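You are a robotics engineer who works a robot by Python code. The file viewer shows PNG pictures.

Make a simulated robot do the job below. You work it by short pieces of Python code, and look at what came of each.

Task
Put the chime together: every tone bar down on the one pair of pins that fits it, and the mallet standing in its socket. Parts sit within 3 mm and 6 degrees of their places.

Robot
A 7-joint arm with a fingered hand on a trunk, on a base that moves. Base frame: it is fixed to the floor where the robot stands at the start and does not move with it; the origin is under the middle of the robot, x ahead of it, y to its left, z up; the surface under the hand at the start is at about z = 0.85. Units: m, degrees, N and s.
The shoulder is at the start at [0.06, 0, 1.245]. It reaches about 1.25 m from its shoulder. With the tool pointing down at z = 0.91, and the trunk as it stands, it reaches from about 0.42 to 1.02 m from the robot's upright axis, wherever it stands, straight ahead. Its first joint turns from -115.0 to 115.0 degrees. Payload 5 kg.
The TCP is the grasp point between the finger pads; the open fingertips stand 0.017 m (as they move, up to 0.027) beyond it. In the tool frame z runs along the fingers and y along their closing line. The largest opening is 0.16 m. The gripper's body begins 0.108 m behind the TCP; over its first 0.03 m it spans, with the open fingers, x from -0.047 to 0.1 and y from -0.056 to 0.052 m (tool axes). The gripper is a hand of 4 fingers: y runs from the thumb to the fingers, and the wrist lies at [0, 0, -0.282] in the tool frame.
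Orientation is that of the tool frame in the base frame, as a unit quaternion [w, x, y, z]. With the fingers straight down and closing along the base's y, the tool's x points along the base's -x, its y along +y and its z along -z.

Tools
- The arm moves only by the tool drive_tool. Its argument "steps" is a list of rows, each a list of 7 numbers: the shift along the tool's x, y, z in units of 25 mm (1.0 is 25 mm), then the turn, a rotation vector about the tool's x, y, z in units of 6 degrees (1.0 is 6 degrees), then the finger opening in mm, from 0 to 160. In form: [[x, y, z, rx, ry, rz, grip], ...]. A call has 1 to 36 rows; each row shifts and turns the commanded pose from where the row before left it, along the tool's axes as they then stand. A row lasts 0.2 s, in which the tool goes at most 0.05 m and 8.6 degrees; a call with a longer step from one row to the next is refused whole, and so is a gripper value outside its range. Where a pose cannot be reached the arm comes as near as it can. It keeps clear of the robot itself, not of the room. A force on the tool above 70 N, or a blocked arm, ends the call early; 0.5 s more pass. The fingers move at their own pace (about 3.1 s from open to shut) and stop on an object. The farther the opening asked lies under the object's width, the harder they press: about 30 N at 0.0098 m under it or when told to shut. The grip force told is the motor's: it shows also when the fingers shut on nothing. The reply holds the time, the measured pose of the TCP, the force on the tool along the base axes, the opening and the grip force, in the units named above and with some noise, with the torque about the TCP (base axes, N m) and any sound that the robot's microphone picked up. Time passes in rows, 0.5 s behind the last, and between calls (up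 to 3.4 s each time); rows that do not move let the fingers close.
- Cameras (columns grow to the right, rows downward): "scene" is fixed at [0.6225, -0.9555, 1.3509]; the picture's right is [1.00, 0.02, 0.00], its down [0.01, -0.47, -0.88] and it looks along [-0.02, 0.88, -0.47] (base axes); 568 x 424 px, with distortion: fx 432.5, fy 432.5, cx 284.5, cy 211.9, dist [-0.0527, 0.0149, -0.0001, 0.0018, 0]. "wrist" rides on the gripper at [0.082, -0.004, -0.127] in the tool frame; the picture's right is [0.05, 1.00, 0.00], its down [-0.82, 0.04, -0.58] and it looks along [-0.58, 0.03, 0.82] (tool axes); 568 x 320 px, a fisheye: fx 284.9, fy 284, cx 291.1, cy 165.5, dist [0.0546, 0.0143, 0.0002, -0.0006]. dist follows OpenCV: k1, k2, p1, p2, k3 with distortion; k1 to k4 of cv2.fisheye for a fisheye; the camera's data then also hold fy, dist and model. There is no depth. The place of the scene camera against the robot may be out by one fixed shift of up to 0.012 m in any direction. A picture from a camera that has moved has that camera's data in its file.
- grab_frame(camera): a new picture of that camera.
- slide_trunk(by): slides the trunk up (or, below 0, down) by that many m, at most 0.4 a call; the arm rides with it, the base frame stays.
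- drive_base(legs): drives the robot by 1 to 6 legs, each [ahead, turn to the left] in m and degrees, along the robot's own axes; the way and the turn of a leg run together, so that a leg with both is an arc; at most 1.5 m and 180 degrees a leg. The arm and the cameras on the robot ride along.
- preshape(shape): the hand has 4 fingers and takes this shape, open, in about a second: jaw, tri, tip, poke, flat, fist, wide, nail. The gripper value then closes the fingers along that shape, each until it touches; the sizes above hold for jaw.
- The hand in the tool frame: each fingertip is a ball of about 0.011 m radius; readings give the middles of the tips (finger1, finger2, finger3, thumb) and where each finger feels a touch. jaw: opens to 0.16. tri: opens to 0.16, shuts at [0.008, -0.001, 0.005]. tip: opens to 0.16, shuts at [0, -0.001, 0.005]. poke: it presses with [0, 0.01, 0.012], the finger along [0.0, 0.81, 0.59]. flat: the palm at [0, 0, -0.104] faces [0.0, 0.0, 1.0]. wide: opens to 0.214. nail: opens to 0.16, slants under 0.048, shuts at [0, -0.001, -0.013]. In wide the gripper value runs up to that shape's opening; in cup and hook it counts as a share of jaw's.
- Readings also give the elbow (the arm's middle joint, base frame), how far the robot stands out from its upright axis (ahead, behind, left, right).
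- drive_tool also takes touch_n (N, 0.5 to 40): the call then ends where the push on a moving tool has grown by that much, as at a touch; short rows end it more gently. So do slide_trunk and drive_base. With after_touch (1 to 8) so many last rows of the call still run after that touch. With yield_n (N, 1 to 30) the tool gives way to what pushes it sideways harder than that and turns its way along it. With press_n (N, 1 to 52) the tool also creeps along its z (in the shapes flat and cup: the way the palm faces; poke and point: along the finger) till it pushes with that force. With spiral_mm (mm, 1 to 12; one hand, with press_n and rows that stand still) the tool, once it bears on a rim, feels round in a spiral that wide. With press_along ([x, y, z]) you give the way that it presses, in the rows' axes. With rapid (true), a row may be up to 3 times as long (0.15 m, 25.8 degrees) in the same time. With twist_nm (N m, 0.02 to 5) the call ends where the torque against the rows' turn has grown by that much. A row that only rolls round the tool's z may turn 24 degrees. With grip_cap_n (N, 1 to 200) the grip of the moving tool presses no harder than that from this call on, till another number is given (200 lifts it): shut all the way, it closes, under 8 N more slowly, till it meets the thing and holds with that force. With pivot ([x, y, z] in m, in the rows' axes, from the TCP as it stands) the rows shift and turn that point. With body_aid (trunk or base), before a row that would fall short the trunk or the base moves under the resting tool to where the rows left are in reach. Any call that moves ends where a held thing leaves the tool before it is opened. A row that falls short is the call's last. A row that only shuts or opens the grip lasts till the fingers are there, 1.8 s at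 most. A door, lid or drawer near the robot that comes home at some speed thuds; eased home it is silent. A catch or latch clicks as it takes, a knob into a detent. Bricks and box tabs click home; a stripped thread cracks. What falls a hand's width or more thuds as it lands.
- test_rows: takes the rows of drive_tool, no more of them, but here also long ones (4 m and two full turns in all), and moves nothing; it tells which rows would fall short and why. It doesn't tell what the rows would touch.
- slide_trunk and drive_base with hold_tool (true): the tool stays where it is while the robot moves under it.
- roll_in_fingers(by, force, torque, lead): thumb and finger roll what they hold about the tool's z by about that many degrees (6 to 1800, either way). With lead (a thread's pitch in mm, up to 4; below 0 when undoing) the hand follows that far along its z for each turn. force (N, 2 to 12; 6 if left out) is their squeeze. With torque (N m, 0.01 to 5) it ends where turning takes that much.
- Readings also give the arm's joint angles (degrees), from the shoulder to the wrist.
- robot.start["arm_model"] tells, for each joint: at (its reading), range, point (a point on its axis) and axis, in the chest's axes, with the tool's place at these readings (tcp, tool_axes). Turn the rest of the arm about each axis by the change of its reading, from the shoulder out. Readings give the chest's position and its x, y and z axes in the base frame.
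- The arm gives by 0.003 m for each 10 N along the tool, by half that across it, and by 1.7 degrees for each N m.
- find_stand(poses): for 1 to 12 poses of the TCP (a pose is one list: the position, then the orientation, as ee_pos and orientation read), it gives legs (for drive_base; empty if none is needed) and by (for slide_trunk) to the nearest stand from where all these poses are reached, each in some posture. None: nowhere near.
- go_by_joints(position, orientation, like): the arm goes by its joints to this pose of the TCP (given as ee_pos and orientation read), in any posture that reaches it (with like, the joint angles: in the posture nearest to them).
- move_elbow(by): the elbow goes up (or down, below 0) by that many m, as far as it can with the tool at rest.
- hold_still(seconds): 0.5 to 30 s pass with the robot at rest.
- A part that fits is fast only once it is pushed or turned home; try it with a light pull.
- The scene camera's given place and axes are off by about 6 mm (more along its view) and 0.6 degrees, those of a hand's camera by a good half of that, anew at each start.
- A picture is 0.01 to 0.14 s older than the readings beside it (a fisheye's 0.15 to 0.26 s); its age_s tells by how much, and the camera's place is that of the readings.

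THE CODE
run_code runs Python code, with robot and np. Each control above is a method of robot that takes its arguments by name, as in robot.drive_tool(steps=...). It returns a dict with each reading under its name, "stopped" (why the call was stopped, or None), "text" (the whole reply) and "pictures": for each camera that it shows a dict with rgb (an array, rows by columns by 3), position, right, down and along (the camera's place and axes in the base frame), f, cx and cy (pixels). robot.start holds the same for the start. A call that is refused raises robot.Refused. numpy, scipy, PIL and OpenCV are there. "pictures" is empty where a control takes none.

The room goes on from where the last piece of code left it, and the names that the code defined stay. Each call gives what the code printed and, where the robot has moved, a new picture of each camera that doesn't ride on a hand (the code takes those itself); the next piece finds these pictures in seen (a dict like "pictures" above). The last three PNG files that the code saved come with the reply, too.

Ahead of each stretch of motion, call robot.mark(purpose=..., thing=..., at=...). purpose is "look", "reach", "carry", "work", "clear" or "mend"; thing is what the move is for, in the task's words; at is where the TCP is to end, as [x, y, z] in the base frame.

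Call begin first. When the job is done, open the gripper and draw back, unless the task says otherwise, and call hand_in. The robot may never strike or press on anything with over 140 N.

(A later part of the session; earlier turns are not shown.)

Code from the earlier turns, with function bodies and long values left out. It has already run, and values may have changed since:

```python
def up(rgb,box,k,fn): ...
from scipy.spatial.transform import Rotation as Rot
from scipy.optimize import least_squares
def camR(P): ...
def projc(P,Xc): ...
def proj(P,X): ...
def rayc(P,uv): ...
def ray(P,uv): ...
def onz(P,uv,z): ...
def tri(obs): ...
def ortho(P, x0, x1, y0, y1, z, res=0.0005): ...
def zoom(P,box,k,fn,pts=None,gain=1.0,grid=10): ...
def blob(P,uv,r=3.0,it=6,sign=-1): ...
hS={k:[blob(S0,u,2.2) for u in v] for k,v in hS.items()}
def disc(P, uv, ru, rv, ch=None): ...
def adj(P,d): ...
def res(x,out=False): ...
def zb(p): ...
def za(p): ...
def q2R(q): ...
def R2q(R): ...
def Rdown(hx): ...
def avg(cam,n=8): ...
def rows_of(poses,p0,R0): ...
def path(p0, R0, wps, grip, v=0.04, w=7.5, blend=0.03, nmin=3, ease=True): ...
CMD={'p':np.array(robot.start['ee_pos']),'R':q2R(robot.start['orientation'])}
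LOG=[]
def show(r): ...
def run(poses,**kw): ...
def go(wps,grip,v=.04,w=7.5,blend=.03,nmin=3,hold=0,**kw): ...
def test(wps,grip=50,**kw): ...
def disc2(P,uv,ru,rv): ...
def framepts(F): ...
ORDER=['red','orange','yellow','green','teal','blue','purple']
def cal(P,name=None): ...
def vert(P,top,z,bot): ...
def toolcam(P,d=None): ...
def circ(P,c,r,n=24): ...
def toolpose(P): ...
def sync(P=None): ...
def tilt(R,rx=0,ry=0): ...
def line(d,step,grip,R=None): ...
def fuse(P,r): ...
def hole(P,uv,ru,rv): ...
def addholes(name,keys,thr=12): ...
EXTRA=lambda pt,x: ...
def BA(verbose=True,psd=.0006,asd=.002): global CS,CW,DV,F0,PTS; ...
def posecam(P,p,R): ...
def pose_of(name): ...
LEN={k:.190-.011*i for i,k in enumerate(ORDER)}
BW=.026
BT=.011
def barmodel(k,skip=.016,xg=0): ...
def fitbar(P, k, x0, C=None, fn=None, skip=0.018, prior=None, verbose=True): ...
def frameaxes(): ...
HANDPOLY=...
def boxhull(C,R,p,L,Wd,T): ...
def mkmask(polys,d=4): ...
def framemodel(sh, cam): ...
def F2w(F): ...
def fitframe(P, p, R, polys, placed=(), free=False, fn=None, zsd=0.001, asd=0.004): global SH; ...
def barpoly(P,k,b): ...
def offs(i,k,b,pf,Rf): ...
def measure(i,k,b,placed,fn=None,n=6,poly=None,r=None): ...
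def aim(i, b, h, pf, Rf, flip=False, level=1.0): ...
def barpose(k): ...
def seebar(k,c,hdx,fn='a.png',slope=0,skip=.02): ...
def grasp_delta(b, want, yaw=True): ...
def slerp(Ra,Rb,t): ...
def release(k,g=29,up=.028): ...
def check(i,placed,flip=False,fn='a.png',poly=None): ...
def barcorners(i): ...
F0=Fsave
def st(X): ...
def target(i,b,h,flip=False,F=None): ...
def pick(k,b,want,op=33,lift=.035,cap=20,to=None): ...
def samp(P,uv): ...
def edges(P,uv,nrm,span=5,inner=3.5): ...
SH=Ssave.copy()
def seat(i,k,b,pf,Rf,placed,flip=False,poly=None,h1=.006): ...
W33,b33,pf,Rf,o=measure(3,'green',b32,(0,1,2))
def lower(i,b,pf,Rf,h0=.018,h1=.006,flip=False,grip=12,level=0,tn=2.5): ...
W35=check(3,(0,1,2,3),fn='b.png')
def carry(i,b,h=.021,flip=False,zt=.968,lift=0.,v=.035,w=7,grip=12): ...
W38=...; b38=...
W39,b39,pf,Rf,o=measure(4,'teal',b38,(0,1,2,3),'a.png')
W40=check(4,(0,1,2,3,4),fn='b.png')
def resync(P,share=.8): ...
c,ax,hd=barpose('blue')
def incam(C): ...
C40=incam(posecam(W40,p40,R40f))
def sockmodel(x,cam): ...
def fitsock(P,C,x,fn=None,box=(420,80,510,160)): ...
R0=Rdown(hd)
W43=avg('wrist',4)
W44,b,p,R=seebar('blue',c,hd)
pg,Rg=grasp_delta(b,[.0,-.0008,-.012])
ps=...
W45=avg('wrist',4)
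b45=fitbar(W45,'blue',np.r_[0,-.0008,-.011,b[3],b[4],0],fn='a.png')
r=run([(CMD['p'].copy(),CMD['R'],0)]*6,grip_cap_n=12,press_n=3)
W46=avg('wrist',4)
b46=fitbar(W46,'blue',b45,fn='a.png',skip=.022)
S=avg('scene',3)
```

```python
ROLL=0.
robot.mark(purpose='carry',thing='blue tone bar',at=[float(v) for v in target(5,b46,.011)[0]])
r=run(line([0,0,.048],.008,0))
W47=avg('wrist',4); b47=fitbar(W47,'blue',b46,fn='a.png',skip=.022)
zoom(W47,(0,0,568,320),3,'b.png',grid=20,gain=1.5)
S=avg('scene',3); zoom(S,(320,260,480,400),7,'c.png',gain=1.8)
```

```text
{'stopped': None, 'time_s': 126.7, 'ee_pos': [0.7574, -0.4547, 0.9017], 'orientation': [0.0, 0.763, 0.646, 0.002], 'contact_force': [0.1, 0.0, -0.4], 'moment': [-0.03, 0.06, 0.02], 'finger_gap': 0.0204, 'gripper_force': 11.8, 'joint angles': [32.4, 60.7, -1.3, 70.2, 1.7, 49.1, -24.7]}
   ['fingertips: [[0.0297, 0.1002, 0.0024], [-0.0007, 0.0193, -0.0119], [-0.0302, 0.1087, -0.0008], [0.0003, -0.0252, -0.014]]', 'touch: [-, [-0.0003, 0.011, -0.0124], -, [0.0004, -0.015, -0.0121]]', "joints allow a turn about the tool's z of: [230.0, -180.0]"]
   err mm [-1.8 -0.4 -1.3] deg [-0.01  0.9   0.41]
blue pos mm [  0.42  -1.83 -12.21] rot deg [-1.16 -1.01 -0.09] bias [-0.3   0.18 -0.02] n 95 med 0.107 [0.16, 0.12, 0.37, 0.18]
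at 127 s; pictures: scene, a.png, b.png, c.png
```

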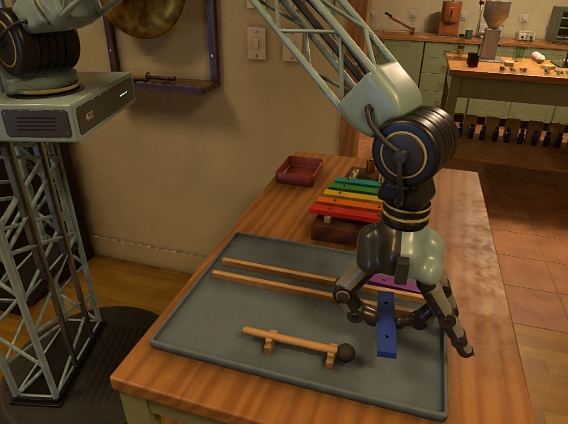

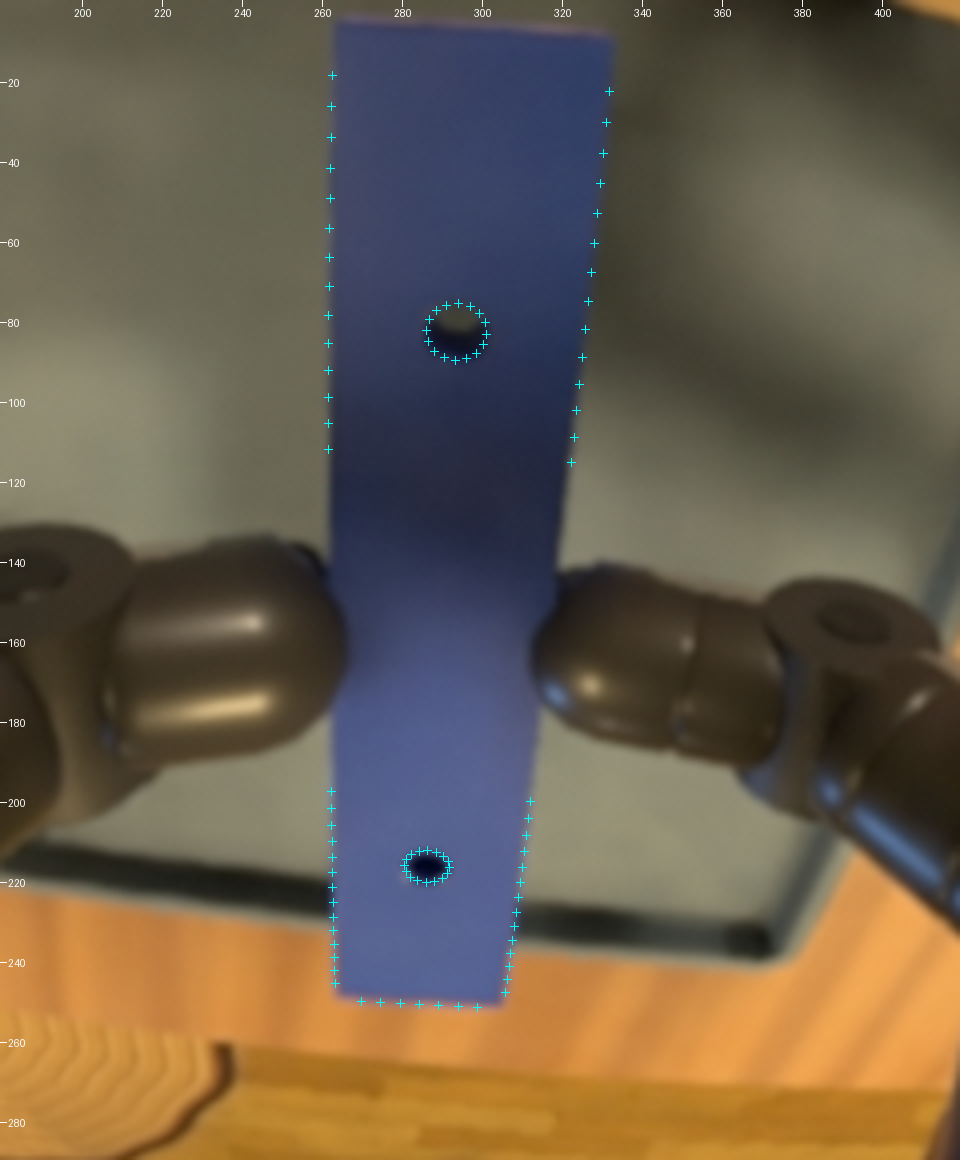

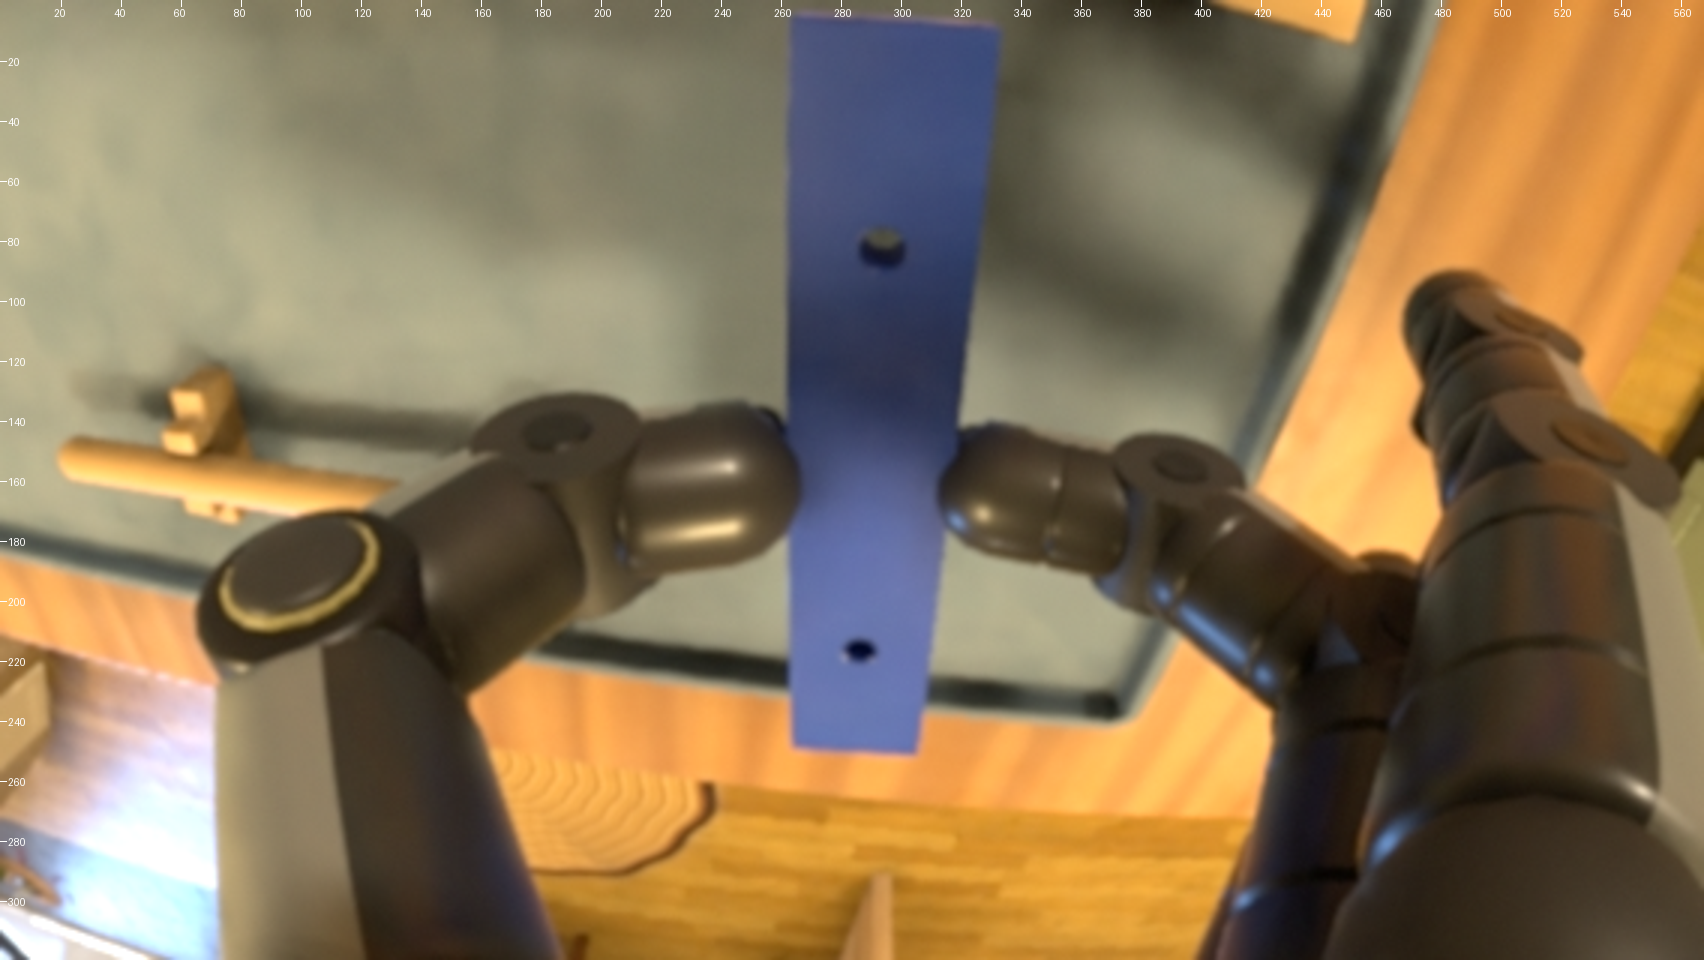

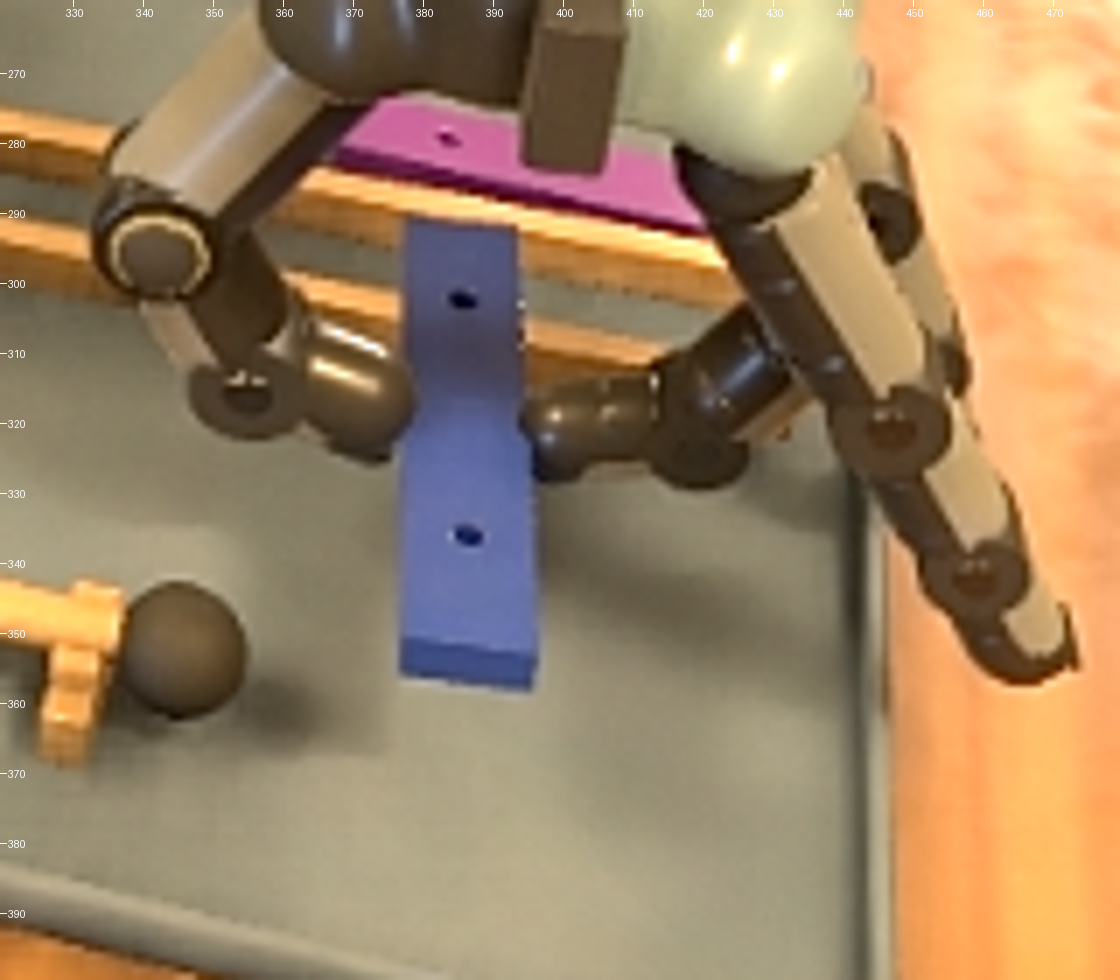

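```python
NAILPOLY=[[(266,162),(258,137),(240,132),(213,135),(190,129),(157,142),(132,168),(110,168),(65,200),(72,230),(70,320),(186,320),(155,231),(190,204),(222,191),(255,186)],
[(312,163),(320,141),(335,140),(372,148),(385,143),(412,155),(452,184),(475,188),(470,320),(400,320),(423,238),(385,204),(363,192),(330,184)],HANDPOLY[2]]
REF=[]
for P,k,b_,pl in [(W40,None,None,(0,1,2,3,4)),(W38,'teal',b38,(0,1,2,3)),(W39,'teal',b39,(0,1,2,3)),(W35,None,None,(0,1,2,3)),(W33,'green',b33,(0,1,2))]:
    p,R=toolpose(P); polys=(HANDPOLY+barpoly(P,k,b_)) if k else HANDPOLY[:2]
    pp,RR=fitframe(P,p,R,polys if k else HANDPOLY,pl); C=incam(posecam(P,pp,RR))
    pl2=list(polys)+([] if k else [[(490,100),(568,100),(568,320),(480,320)]])
    for i in pl: pl2+=boxhull(C,np.eye(3),np.array([0,i*SH[0],0]),LEN[ORDER[i]],BW,BT)
    REF.append((P,C,mkmask(pl2)))
print(onz(C40,[(442.5,62.5),(437.5,79.5),(417.5,145.5),(413.5,156.5)],0)*1e3, onz(C40,[(493,50),(452,165),(330,3),(330,171)],-.014)*1e3)
```

```text
frame fit: shift mm [-0.51  0.61 -0.88] turn deg [-0.19 -0.03 -0.02] sd [0.11 0.18 0.31] [0.13 0.14 0.04] n [(40, -0.1, 0.12), (10, 0.12, 0.12), (16, -0.06, 0.08), (6, 0.12, 0.24), (18, 0.0, 0.08), (21, -0.29, 0.35)]
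frame fit: shift mm [-1.25  0.49  0.1 ] turn deg [-0.17 -0.04  0.02] sd [0.09 0.14 0.26] [0.11 0.14 0.04] n [(42, -0.16, 0.17), (10, 0.15, 0.15), (16, -0.03, 0.06), (6, 0.05, 0.16), (21, 0.03, 0.05), (20, -0.07, 0.33)]
frame fit: shift mm [0.03 0.89 0.72] turn deg [-0.15  0.07  0.05] sd [0.08 0.12 0.23] [0.09 0.14 0.04] n [(33, -0.14, 0.17), (10, 0.11, 0.15), (16, -0.03, 0.05), (8, -0.22, 0.29), (24, 0.02, 0.07), (21, 0.01, 0.3)]
frame fit: shift mm [-0.21  1.73 -0.07] turn deg [-0.01 -0.01 -0.05] sd [0.09 0.11 0.27] [0.09 0.11 0.03] n [(54, -0.12, 0.17), (20, 0.23, 0.23), (32, 0.01, 0.05), (12, 0.12, 0.3), (28, 0.02, 0.08), (32, 0.07, 0.13)]
frame fit: shift mm [-0.94  0.84  0.68] turn deg [-0.13  0.02  0.  ] sd [0.07 0.09 0.21] [0.07 0.11 0.03] n [(46, -0.16, 0.17), (18, 0.17, 0.17), (30, 0.06, 0.09), (11, -0.24, 0.39), (27, 0.07, 0.12), (32, -0.04, 0.16)]
[[-39.1413 269.4025   0.    ]
 [-26.7487 269.0947   0.    ]
 [ 26.616  269.213    0.    ]
 [ 36.7282 268.9625   0.    ]] [[-54.3019 320.5943 -14.    ]
 [ 51.9958 320.9439 -14.    ]
 [-65.3087 190.0455 -14.    ]
 [ 63.2065 207.0568 -14.    ]]
at 127 s; pictures: none, as the robot has not moved
```

```python
EX=np.array([.2692,.3208,.0528,.088,.2975,.0212,.0124,.0093])
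def extramodel(ex,cam):
    X=[];N=[];TG=[];T=[]; Z=np.array([0,0,1.]); Y=np.array([0,1.,0]); XX=np.array([1.,0,0])
    for s in (-1,1):
        xc=s*(SH[1]-SH[2]*ex[0]/SH[0])/2
        for d in (-.003,-.001,.001,.003): X.append([xc+d,ex[0],0]); N.append(Y); TG.append(XX); T.append(6)
    for x in np.linspace(-.046,.046,18):
        if abs(x)>.0 : X.append([x,ex[1],-.014]); N.append(Y); TG.append(XX); T.append(7)
    for y in np.linspace(.15,.314,22):
        X.append([ex[2]+ex[3]*(ex[1]-y),y,-.014]); N.append(XX); TG.append(np.array([-ex[3],1,0])); T.append(8)
    a,b,c_,t=sockmodel(np.array([0,ex[4],ex[5],ex[6],ex[7]]),cam)
    X=np.vstack([X,a]); N=np.vstack([N,b]); TG=np.vstack([TG,c_]); T=np.r_[T,9+t]
    # drop what the socket hides
    v=X-cam; hid=np.zeros(len(X),bool)
    for z in np.linspace(-.012,ex[5],12):
        q=cam+v*((z-cam[2])/v[:,2])[:,None]; hid|=np.hypot(q[:,0],q[:,1]-ex[4])<ex[6]+.003
    return X,N,TG,T,hid&(T<9)
def collect(P,C,m,X,N,TG,span):
    uv=proj(C,X); n=proj(C,X+N*1e-4)-uv; tg=proj(C,X+TG*1e-4)-uv; tg/=np.linalg.norm(tg,axis=1)[:,None]; nn=np.c_[tg[:,1],-tg[:,0]]; nn*=np.sign((nn*n).sum(1))[:,None]
    ok=(uv[:,0]>4)&(uv[:,1]>3)&(uv[:,0]<563)&(uv[:,1]<316); iu=np.clip(np.round(uv).astype(int),0,[567,319]); ok&=m[iu[:,1],iu[:,0]]==0
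    o=np.full(len(X),np.nan); s_=np.zeros(len(X))
    if ok.any(): o[ok],s_[ok]=edges(P,uv[ok],nn[ok],span,2)
    ok&=np.isfinite(o)&(s_>3); return uv+nn*np.nan_to_num(o)[:,None],nn,ok,s_
for span in (3,1.8,1.6):
    D=[]
    for P,C,m in REF:
        X,N,TG,T,hid=extramodel(EX,C['position']); tgt,nn,ok,s_=collect(P,C,m,X,N,TG,span); D.append((C,tgt,nn,ok&~hid,T))
    f=lambda ex:np.concatenate([((proj(C,extramodel(ex,C['position'])[0])-tgt)*nn).sum(1)[ok] for C,tgt,nn,ok,T in D])/.25
    s=least_squares(f,EX,x_scale=.001,loss='cauchy'); EX=s.x
TT=np.concatenate([T[ok] for C,tgt,nn,ok,T in D]); print(EX*1e3,[(t,(TT==t).sum(),np.median(np.abs(s.fun[TT==t])*.25).round(2)) for t in np.unique(TT)])
framemodel0=globals().get('framemodel0',framemodel)
def fitframe(P,p,R,polys,placed=(),free=False,fn=None,zsd=.001,asd=.004):
    RF,pF=F2w(F0); x=np.zeros(6)
    cam=lambda x:incam(posecam(P,p+x[:3],Rot.from_rotvec(x[3:6]).as_matrix()@R))
    C=cam(x); pl=list(polys)
    for i in placed: pl+=boxhull(C,np.eye(3),np.array([0,i*SH[0],0]),LEN[ORDER[i]],BW,BT)
    m=mkmask(pl)
    for it,span in enumerate((4.5,2.5,1.6,1.6)):
        C=cam(x); a=framemodel0(SH,C['position']); e_=extramodel(EX,C['position']); X,N,TG,T=[np.concatenate([a[j],e_[j]]) for j in range(4)]; hid=np.r_[np.zeros(len(a[0]),bool),e_[4]]
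        tgt,nn,ok,s_=collect(P,C,m,X,N,TG,span); ok&=~hid
        if it==0: ok&=np.isin(T,(0,4,6,7,8,11,12))
        sg=np.array([.2,.25,.25,.5,.2,.45,.2,.35,.35,.3,.4,.3,.3])[T]*np.sqrt(1+(10/np.maximum(s_,1))**2)
        def f(y): return np.r_[((proj(cam(y),X[ok])-tgt[ok])*nn[ok]).sum(1)/sg[ok],y[:3]/[.003,.003,zsd],y[3:6]/[asd,asd,.02]]
        s=least_squares(f,x,x_scale=.001,loss='cauchy',f_scale=1.5); x=s.x
    e=s.fun[:ok.sum()]*sg[ok]; sd=np.sqrt(np.diag(np.linalg.pinv(s.jac.T@s.jac)))
    print('frame fit: shift mm',(x[:3]*1e3).round(2),'turn deg',np.degrees(x[3:6]).round(2),'sd',(sd[:3]*1e3).round(2),np.degrees(sd[3:6]).round(2),'n',[(t,int((T[ok]==t).sum()),round(float(np.median(e[T[ok]==t])),2)) for t in range(13) if (T[ok]==t).any()])
    if fn: zoom(P,(150,0,568,230),4,fn,pts=proj(cam(x),X)[ok],grid=20,gain=1.3)
    return p+x[:3],Rot.from_rotvec(x[3:6]).as_matrix()@R
p,R=toolpose(W38); fitframe(W38,p,R,HANDPOLY+barpoly(W38,'teal',b38),(0,1,2,3),fn='a.png')
```

```text
[269.6955 322.96    53.7591  81.8545 297.8702  21.0346  12.4784   9.2811] [(np.int64(6), np.int64(32), np.float64(0.07)), (np.int64(7), np.int64(32), np.float64(0.12)), (np.int64(8), np.int64(31), np.float64(0.12)), (np.int64(9), np.int64(18), np.float64(0.09)), (np.int64(10), np.int64(22), np.float64(0.07)), (np.int64(11), np.int64(24), np.float64(0.21)), (np.int64(12), np.int64(25), np.float64(0.11))]
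frame fit: shift mm [-1.28  0.42  0.12] turn deg [-0.12 -0.03  0.02] sd [0.08 0.1  0.22] [0.07 0.1  0.03] n [(0, 43, -0.16), (1, 10, 0.14), (2, 16, -0.04), (3, 6, 0.07), (4, 21, 0.03), (5, 20, -0.05), (6, 8, -0.04), (7, 7, 0.03), (8, 4, -0.02), (11, 6, -0.17), (12, 7, 0.07)]
at 127 s; pictures: a.png
```

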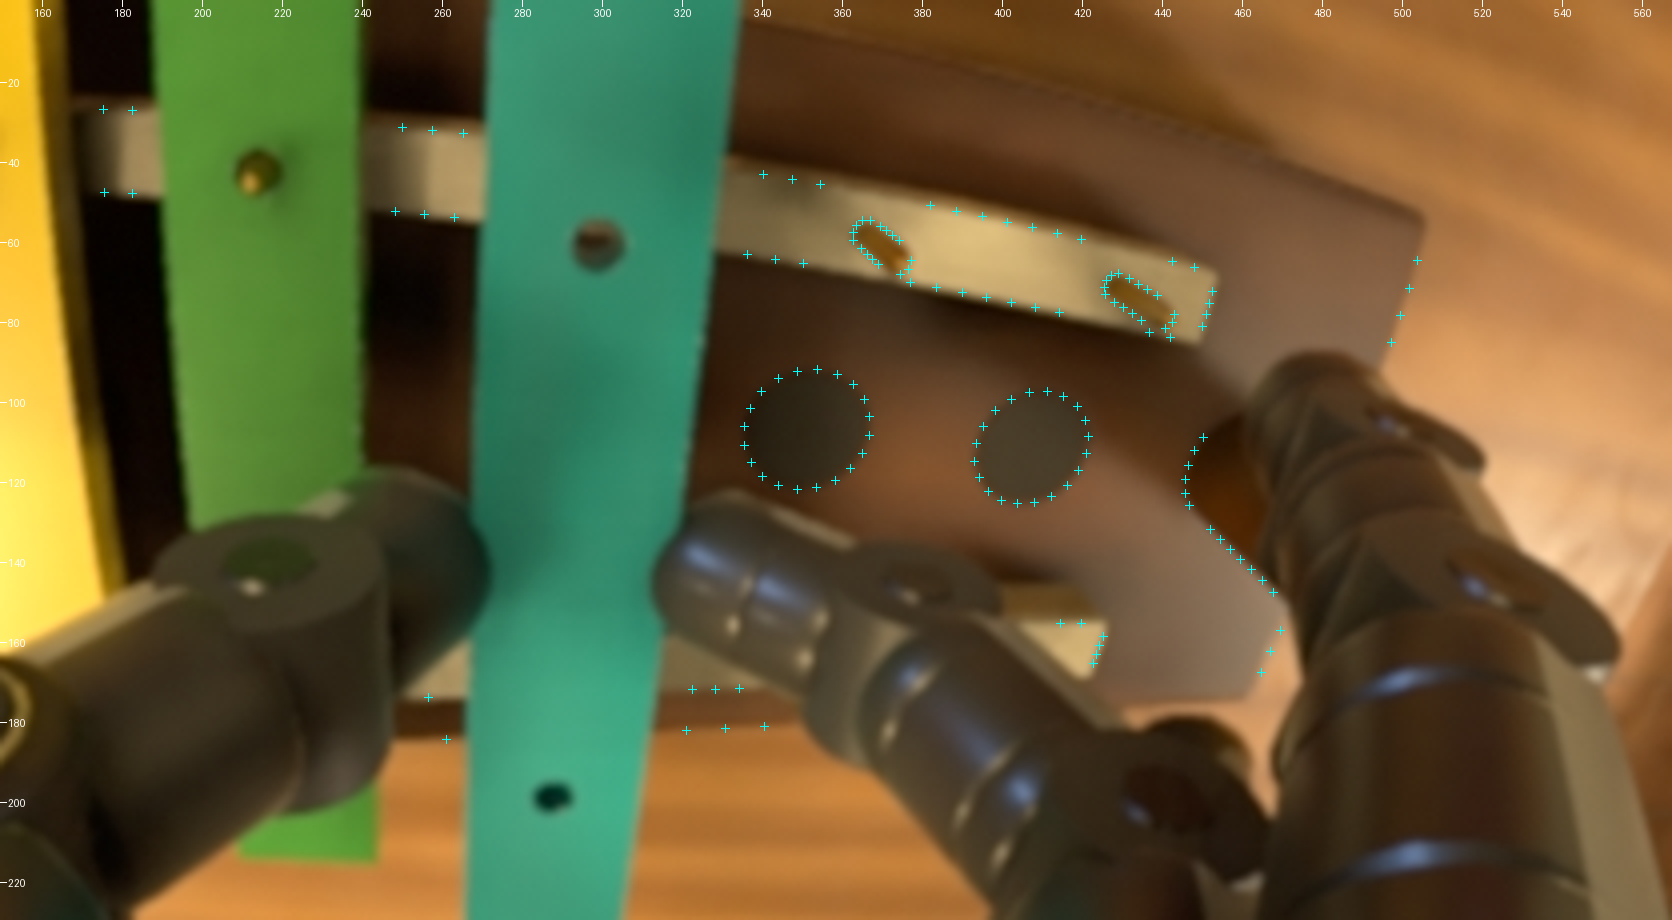

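```python
resync(W47,.8)
bm=b47.copy(); bm[3]=np.radians(-.5)
pt,Rt=target(5,bm,.022); p0=CMD['p']; R0=CMD['R']
a=p0+(pt-p0)*.15; a[2]=.958; b_=pt.copy(); b_[2]=.968; b_[:2]-=(pt-p0)[:2]*.012
r=go([(a,slerp(R0,Rt,.14)),(b_,Rt),(pt,Rt)],0,v=.03,w=6,blend=.014,hold=3)
def fitbar_n(P,k,b,**kw): return fitbar(P,k,b,skip=.022,**kw)
def measure(i,k,b,placed,fn=None,n=6,poly=None,r=None,skip=.022):
    P=avg('wrist',n); Q=fuse(P,LOG[-1] if r is None else r); p,R=toolpose(Q); b=fitbar(P,k,b,skip=skip)
    pf,Rf=fitframe(P,p,R,(HANDPOLY if poly is None else poly)+barpoly(P,k,b),placed,fn=fn); o=offs(i,k,b,pf,Rf); return P,b,pf,Rf,o
W48,b48,pf,Rf,o=measure(5,'blue',bm,(0,1,2,3,4),'a.png',poly=NAILPOLY)
S=avg('scene',3); zoom(S,(305,125,435,215),10,'c.png',gain=1.6)
```

```text
{'stopped': None, 'time_s': 131.8, 'ee_pos': [0.8041, 0.076, 0.9278], 'orientation': [-0.01, 0.139, 0.99, -0.001], 'contact_force': [0.6, 0.0, -1.3], 'moment': [0.0, 0.02, 0.01], 'finger_gap': 0.0204, 'gripper_force': 12.1, 'joint angles': [5.1, 52.4, 16.5, 87.2, -18.7, 44.3, -55.1]}
   ['mean force: [0.15, -0.26, -0.66]', 'fingertips: [[0.0306, 0.0953, 0.0064], [-0.0007, 0.0193, -0.0119], [-0.0302, 0.1087, -0.0008], [0.0003, -0.0252, -0.014]]', 'touch: [-, [0.0003, 0.0103, -0.0116], -, [-0.0007, -0.0158, -0.012]]', "joints allow a turn about the tool's z of: [280.0, -140.0]"]
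   err mm [ 2.1 -1.3 -0.9] deg [ 0.25  0.05 -0.43]
blue pos mm [  0.44  -1.79 -12.3 ] rot deg [-1.48 -0.94 -0.11] bias [-0.17  0.19 -0.02] n 95 med 0.097 [0.12, 0.15, 0.26, 0.16]
frame fit: shift mm [ 0.69  0.31 -0.49] turn deg [-0.34  0.01  0.02] sd [0.11 0.08 0.28] [0.14 0.12 0.05] n [(0, 18, -0.44), (1, 5, 0.26), (2, 8, -0.03), (3, 3, 0.37), (4, 11, 0.08), (5, 11, 0.23), (6, 4, 0.03), (7, 3, -0.25), (8, 3, 0.22), (9, 17, 0.07), (10, 23, 0.1), (11, 11, -0.22), (12, 12, 0.11)]
hole mouths from pins (along bar, across, height) near [ 2.91  0.19 21.17] far [ 2.96 -0.19 20.99] roll 0.75
at 132 s; pictures: scene, a.png, c.png
```

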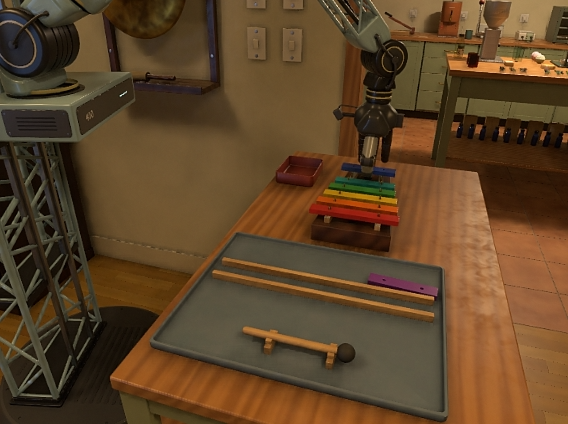

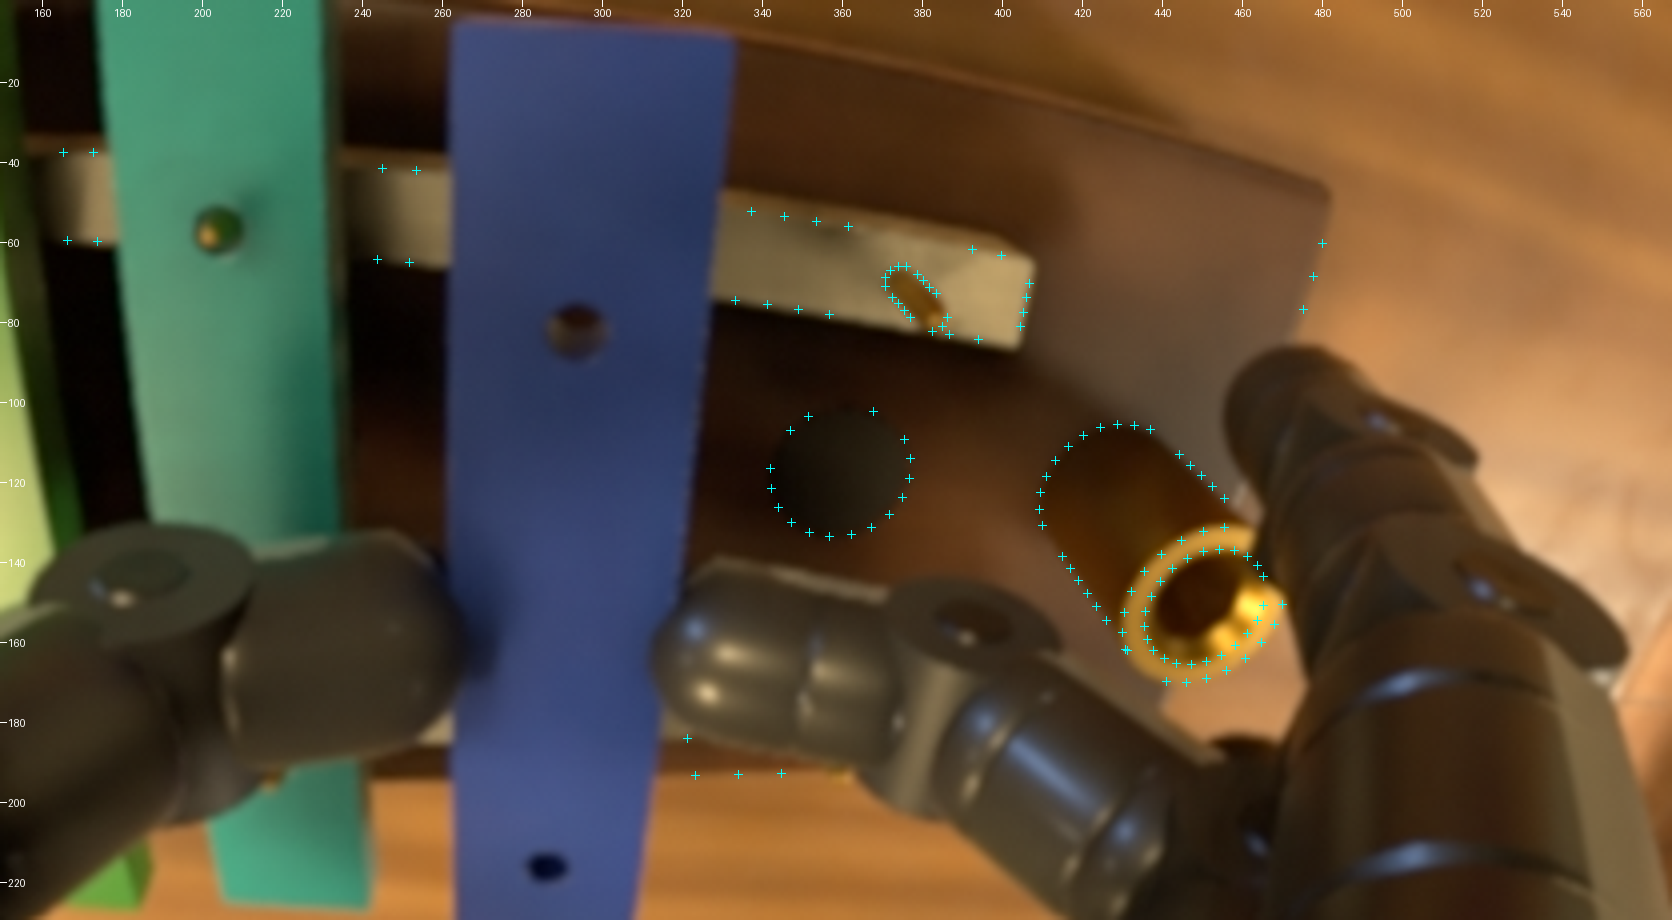

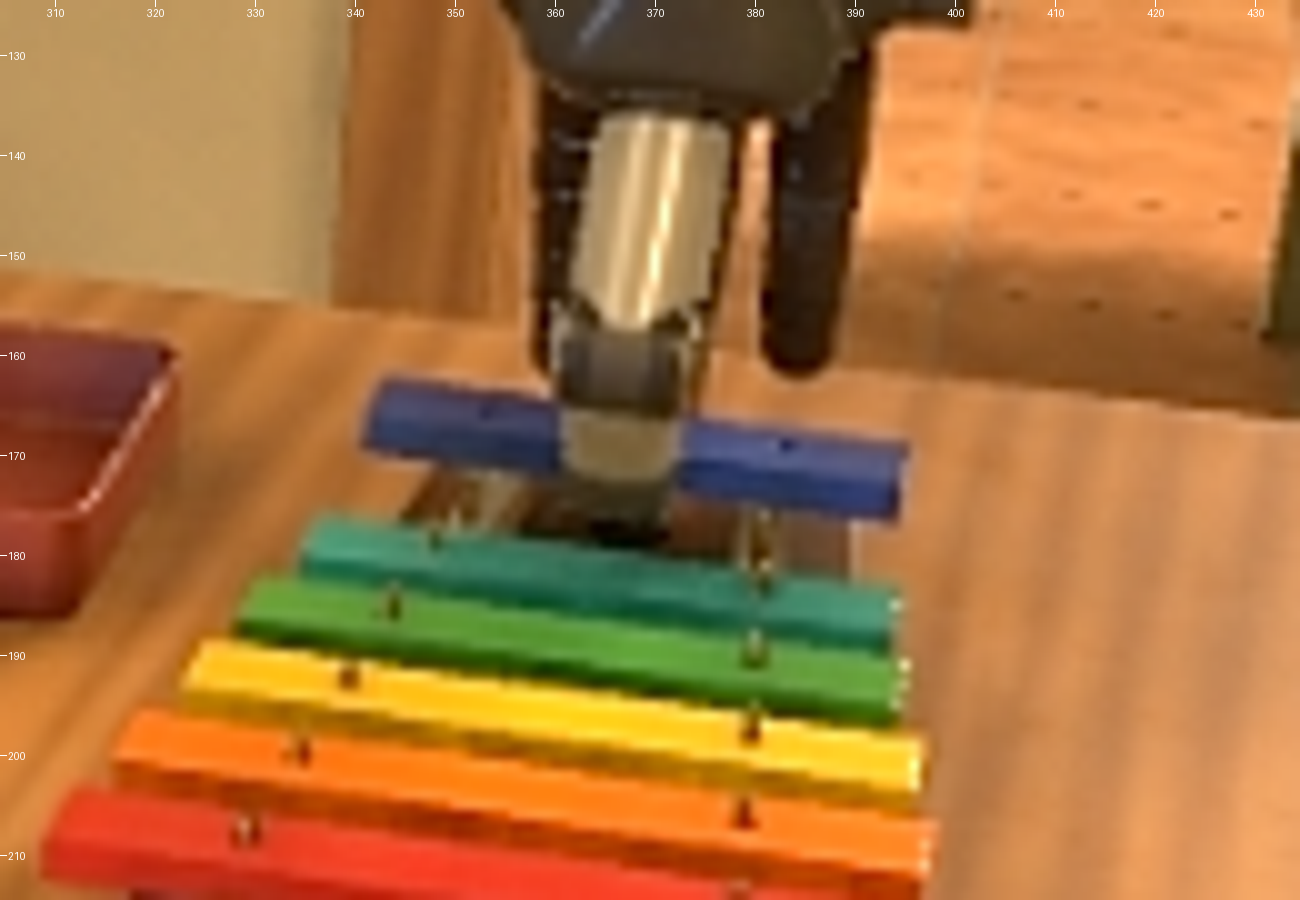

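```python
pa,Ra=aim(5,b48,.0190,pf,Rf,level=0)
r=go([(pa,Ra)],0,v=.005,nmin=2,hold=2)
W49,b49,pf,Rf,o=measure(5,'blue',b48,(0,1,2,3,4),'a.png',poly=NAILPOLY)
if np.abs(o[:,:2]).max()<1.1:
    r=lower(5,b49,pf,Rf,h0=min(.018,o[:,2].mean()*1e-3-.0005),h1=.007,grip=0,tn=2)
    W50,b50,pf,Rf,o=measure(5,'blue',b49,(0,1,2,3,4),'a.png',poly=NAILPOLY)
    S=avg('scene',3); zoom(S,(305,125,435,215),10,'c.png',gain=1.6)
```

```text
aim: shift mm [-2.84  0.79 -2.08] turn [-0.    0.    0.29]
{'stopped': None, 'time_s': 132.9, 'ee_pos': [0.8013, 0.0777, 0.9257], 'orientation': [-0.009, 0.134, 0.991, -0.001], 'contact_force': [0.0, -0.6, -1.2], 'moment': [-0.01, -0.03, -0.03], 'finger_gap': 0.0204, 'gripper_force': 11.6, 'joint angles': [5.0, 52.3, 16.5, 87.8, -18.8, 43.9, -55.3]}
   ['mean force: [0.01, -0.21, -1.04]', 'fingertips: [[0.0306, 0.0953, 0.0064], [-0.0007, 0.0193, -0.0119], [-0.0302, 0.1087, -0.0008], [0.0003, -0.0252, -0.014]]', 'touch: [-, [0.0001, 0.0112, -0.0117], -, [0.0001, -0.0152, -0.0117]]', "joints allow a turn about the tool's z of: [280.0, -140.0]"]
   err mm [ 2.2 -0.3 -0.9] deg [ 0.24 -0.07 -0.13]
blue pos mm [  0.45  -1.81 -12.3 ] rot deg [-1.86 -0.96 -0.13] bias [-0.14  0.15 -0.02] n 94 med 0.097 [0.13, 0.14, 0.4, 0.14]
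frame fit: shift mm [ 0.78 -0.11 -0.03] turn deg [-0.29  0.02  0.05] sd [0.1  0.08 0.23] [0.12 0.11 0.04] n [(0, 15, -0.49), (1, 5, 0.32), (2, 9, 0.08), (3, 6, 0.49), (4, 15, 0.06), (5, 11, -0.0), (6, 4, 0.03), (7, 2, -0.25), (8, 6, 0.12), (9, 17, 0.02), (10, 19, 0.12), (11, 11, -0.22), (12, 11, 0.15)]
hole mouths from pins (along bar, across, height) near [-0.59  0.24 19.13] far [-0.54  0.55 19.05] roll 1.18
aim: shift mm [ 0.45 -0.53 -1.09] turn [-0.    0.   -0.24]
{'stopped': "stopped in row 9: the force on the tool changed by as much as was asked; the commanded pose now lies on the row's line, as far along as the tool got", 'time_s': 135.5, 'ee_pos': [0.8013, 0.0772, 0.9156], 'orientation': [-0.009, 0.134, 0.991, -0.001], 'contact_force': [-0.4, 0.5, -1.4], 'moment': [-0.02, 0.01, -0.02], 'finger_gap': 0.0198, 'gripper_force': 11.7, 'joint angles': [4.9, 53.1, 16.3, 87.7, -19.0, 43.1, -55.2]}
   ['fingertips: [[0.0306, 0.0953, 0.0064], [-0.0007, 0.0193, -0.0119], [-0.0302, 0.1087, -0.0008], [-0.0005, -0.0234, -0.0142]]', 'touch: [-, [0.0, 0.0109, -0.012], -, [0.0005, -0.0146, -0.0109]]', "joints allow a turn about the tool's z of: [280.0, -140.0]", "stopped in row 9: the force on the tool changed by as much as was asked; the commanded pose now lies on the row's line, as far along as the tool got"]
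   err mm [ 1.7 -0.3  0.6] deg [ 0.24 -0.07  0.11]
blue pos mm [  0.4   -1.56 -11.98] rot deg [-0.86 -1.17 -0.09] bias [-0.18  0.01  0.  ] n 95 med 0.087 [0.13, 0.11, 0.49, 0.21]
frame fit: shift mm [-0.2   0.79 -0.34] turn deg [-0.23  0.02  0.03] sd [0.1  0.07 0.2 ] [0.11 0.11 0.05] n [(0, 5, 0.14), (1, 5, 0.17), (2, 15, 0.04), (3, 6, 0.27), (4, 16, 0.01), (5, 12, 0.13), (6, 4, 0.01), (7, 2, -0.29), (8, 7, 0.16), (9, 7, -0.02), (10, 11, 0.15), (11, 11, -0.13), (12, 6, 0.15)]
hole mouths from pins (along bar, across, height) near [-0.56 -0.11  8.48] far [-0.51  0.22  8.61] roll 0.21
at 135 s; pictures: scene, a.png, c.png
```

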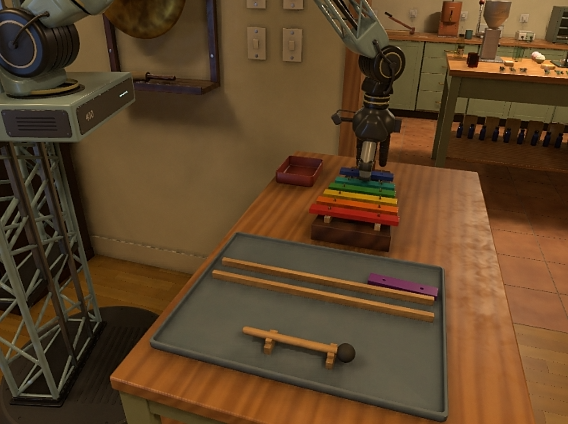

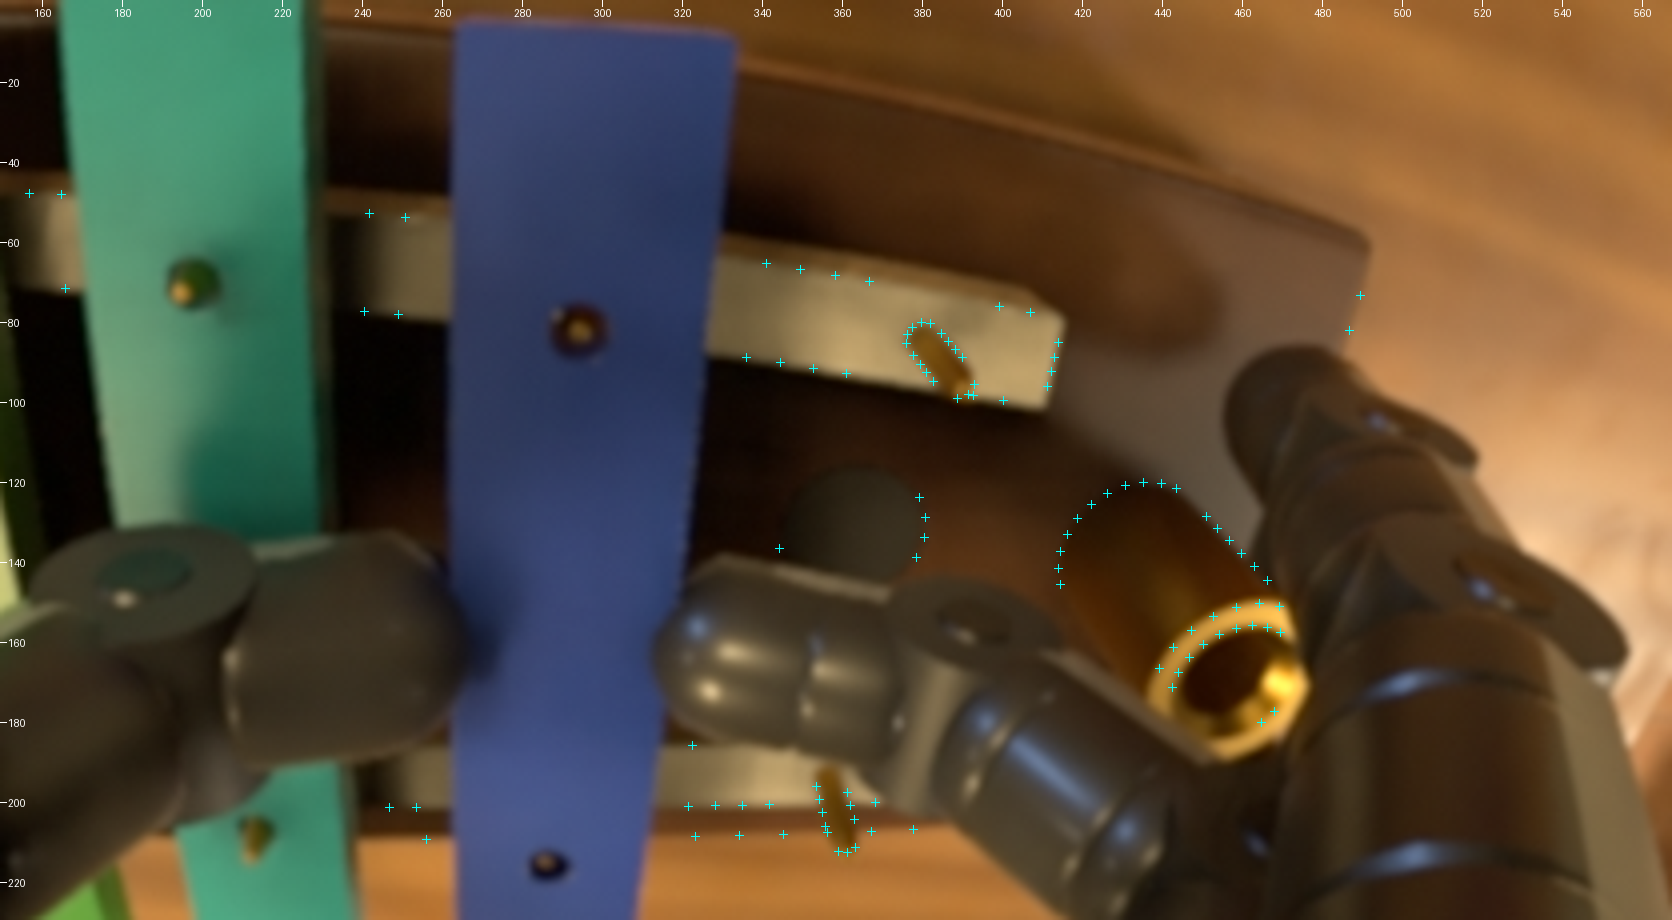

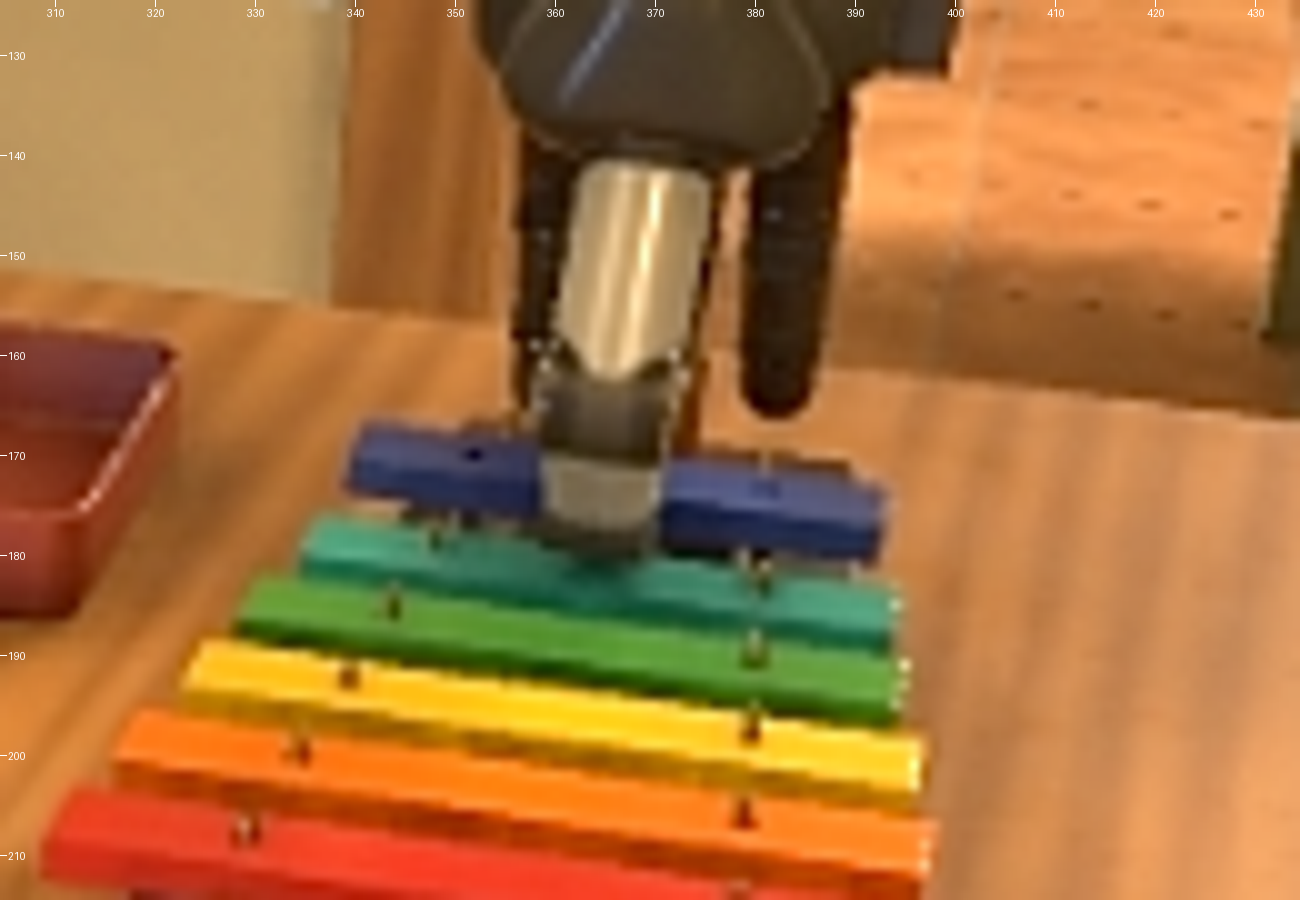

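```python
p0=CMD['p'].copy(); R0=CMD['R'].copy(); robot.mark(purpose='clear',thing='blue tone bar',at=[float(v) for v in p0+[0,0,.036]])
r=run([(p0+[0,0,.0015],R0,30),(p0+[0,0,.002],R0,30),(p0+[0,0,.003],R0,30),(p0+[0,0,.010],R0,31),(p0+[0,0,.024],R0,33),(p0+[0,0,.036],R0,36)])
W51=check(5,(0,1,2,3,4,5),fn='b.png',poly=NAILPOLY)
S51=avg('scene',4); zoom(S51,(300,150,410,235),12,'c.png',gain=1.5,pts=proj(cal(S51),np.vstack([barcorners(i) for i in range(6)])))
print([(blob(S51,hS['purple'][i],2.2)-hS['purple'][i]).round(2) for i in (0,1)])
```

```text
{'stopped': None, 'time_s': 137.2, 'ee_pos': [0.8015, 0.0773, 0.9518], 'orientation': [-0.009, 0.134, 0.991, -0.001], 'contact_force': [0.7, -0.7, 0.0], 'moment': [-0.01, -0.01, 0.02], 'finger_gap': 0.0359, 'gripper_force': 0.2, 'joint angles': [5.4, 50.3, 17.1, 88.0, -18.3, 45.7, -55.7]}
   ['fingertips: [[0.0303, 0.1218, -0.0124], [-0.0001, 0.0289, -0.0122], [-0.0302, 0.1209, -0.0121], [0.0002, -0.0308, -0.0137]]', "joints allow a turn about the tool's z of: [280.0, -140.0]"]
   err mm [0.2 0.1 0.2] deg [0. 0. 0.]
frame fit: shift mm [-0.22 -0.47 -1.04] turn deg [-0.15  0.03  0.07] sd [0.12 0.13 0.29] [0.14 0.13 0.04] n [(0, 20, -0.03), (1, 5, 0.17), (2, 8, 0.13), (3, 3, -0.85), (4, 13, 0.07), (5, 11, 0.18), (6, 4, -0.01), (7, 4, -0.45), (8, 1, 0.41), (9, 22, 0.08), (10, 23, 0.12), (11, 11, -0.26), (12, 15, 0.09)]
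blue pos mm [-0.17 -0.29 33.27] rot deg [-0.39 -1.26 -0.1 ] bias [ 0.09 -0.09 -0.01] n 123 med 0.103 [0.19, 0.15, 0.18, 0.58]
hole mouths from pins (along bar, across, height) near [-0.37  0.02 -0.99] far [-0.32  0.36 -0.81] roll -0.14
[array([-0.,  0.]), array([-0.04, -0.04])]
at 137 s; pictures: scene, b.png, c.png
```

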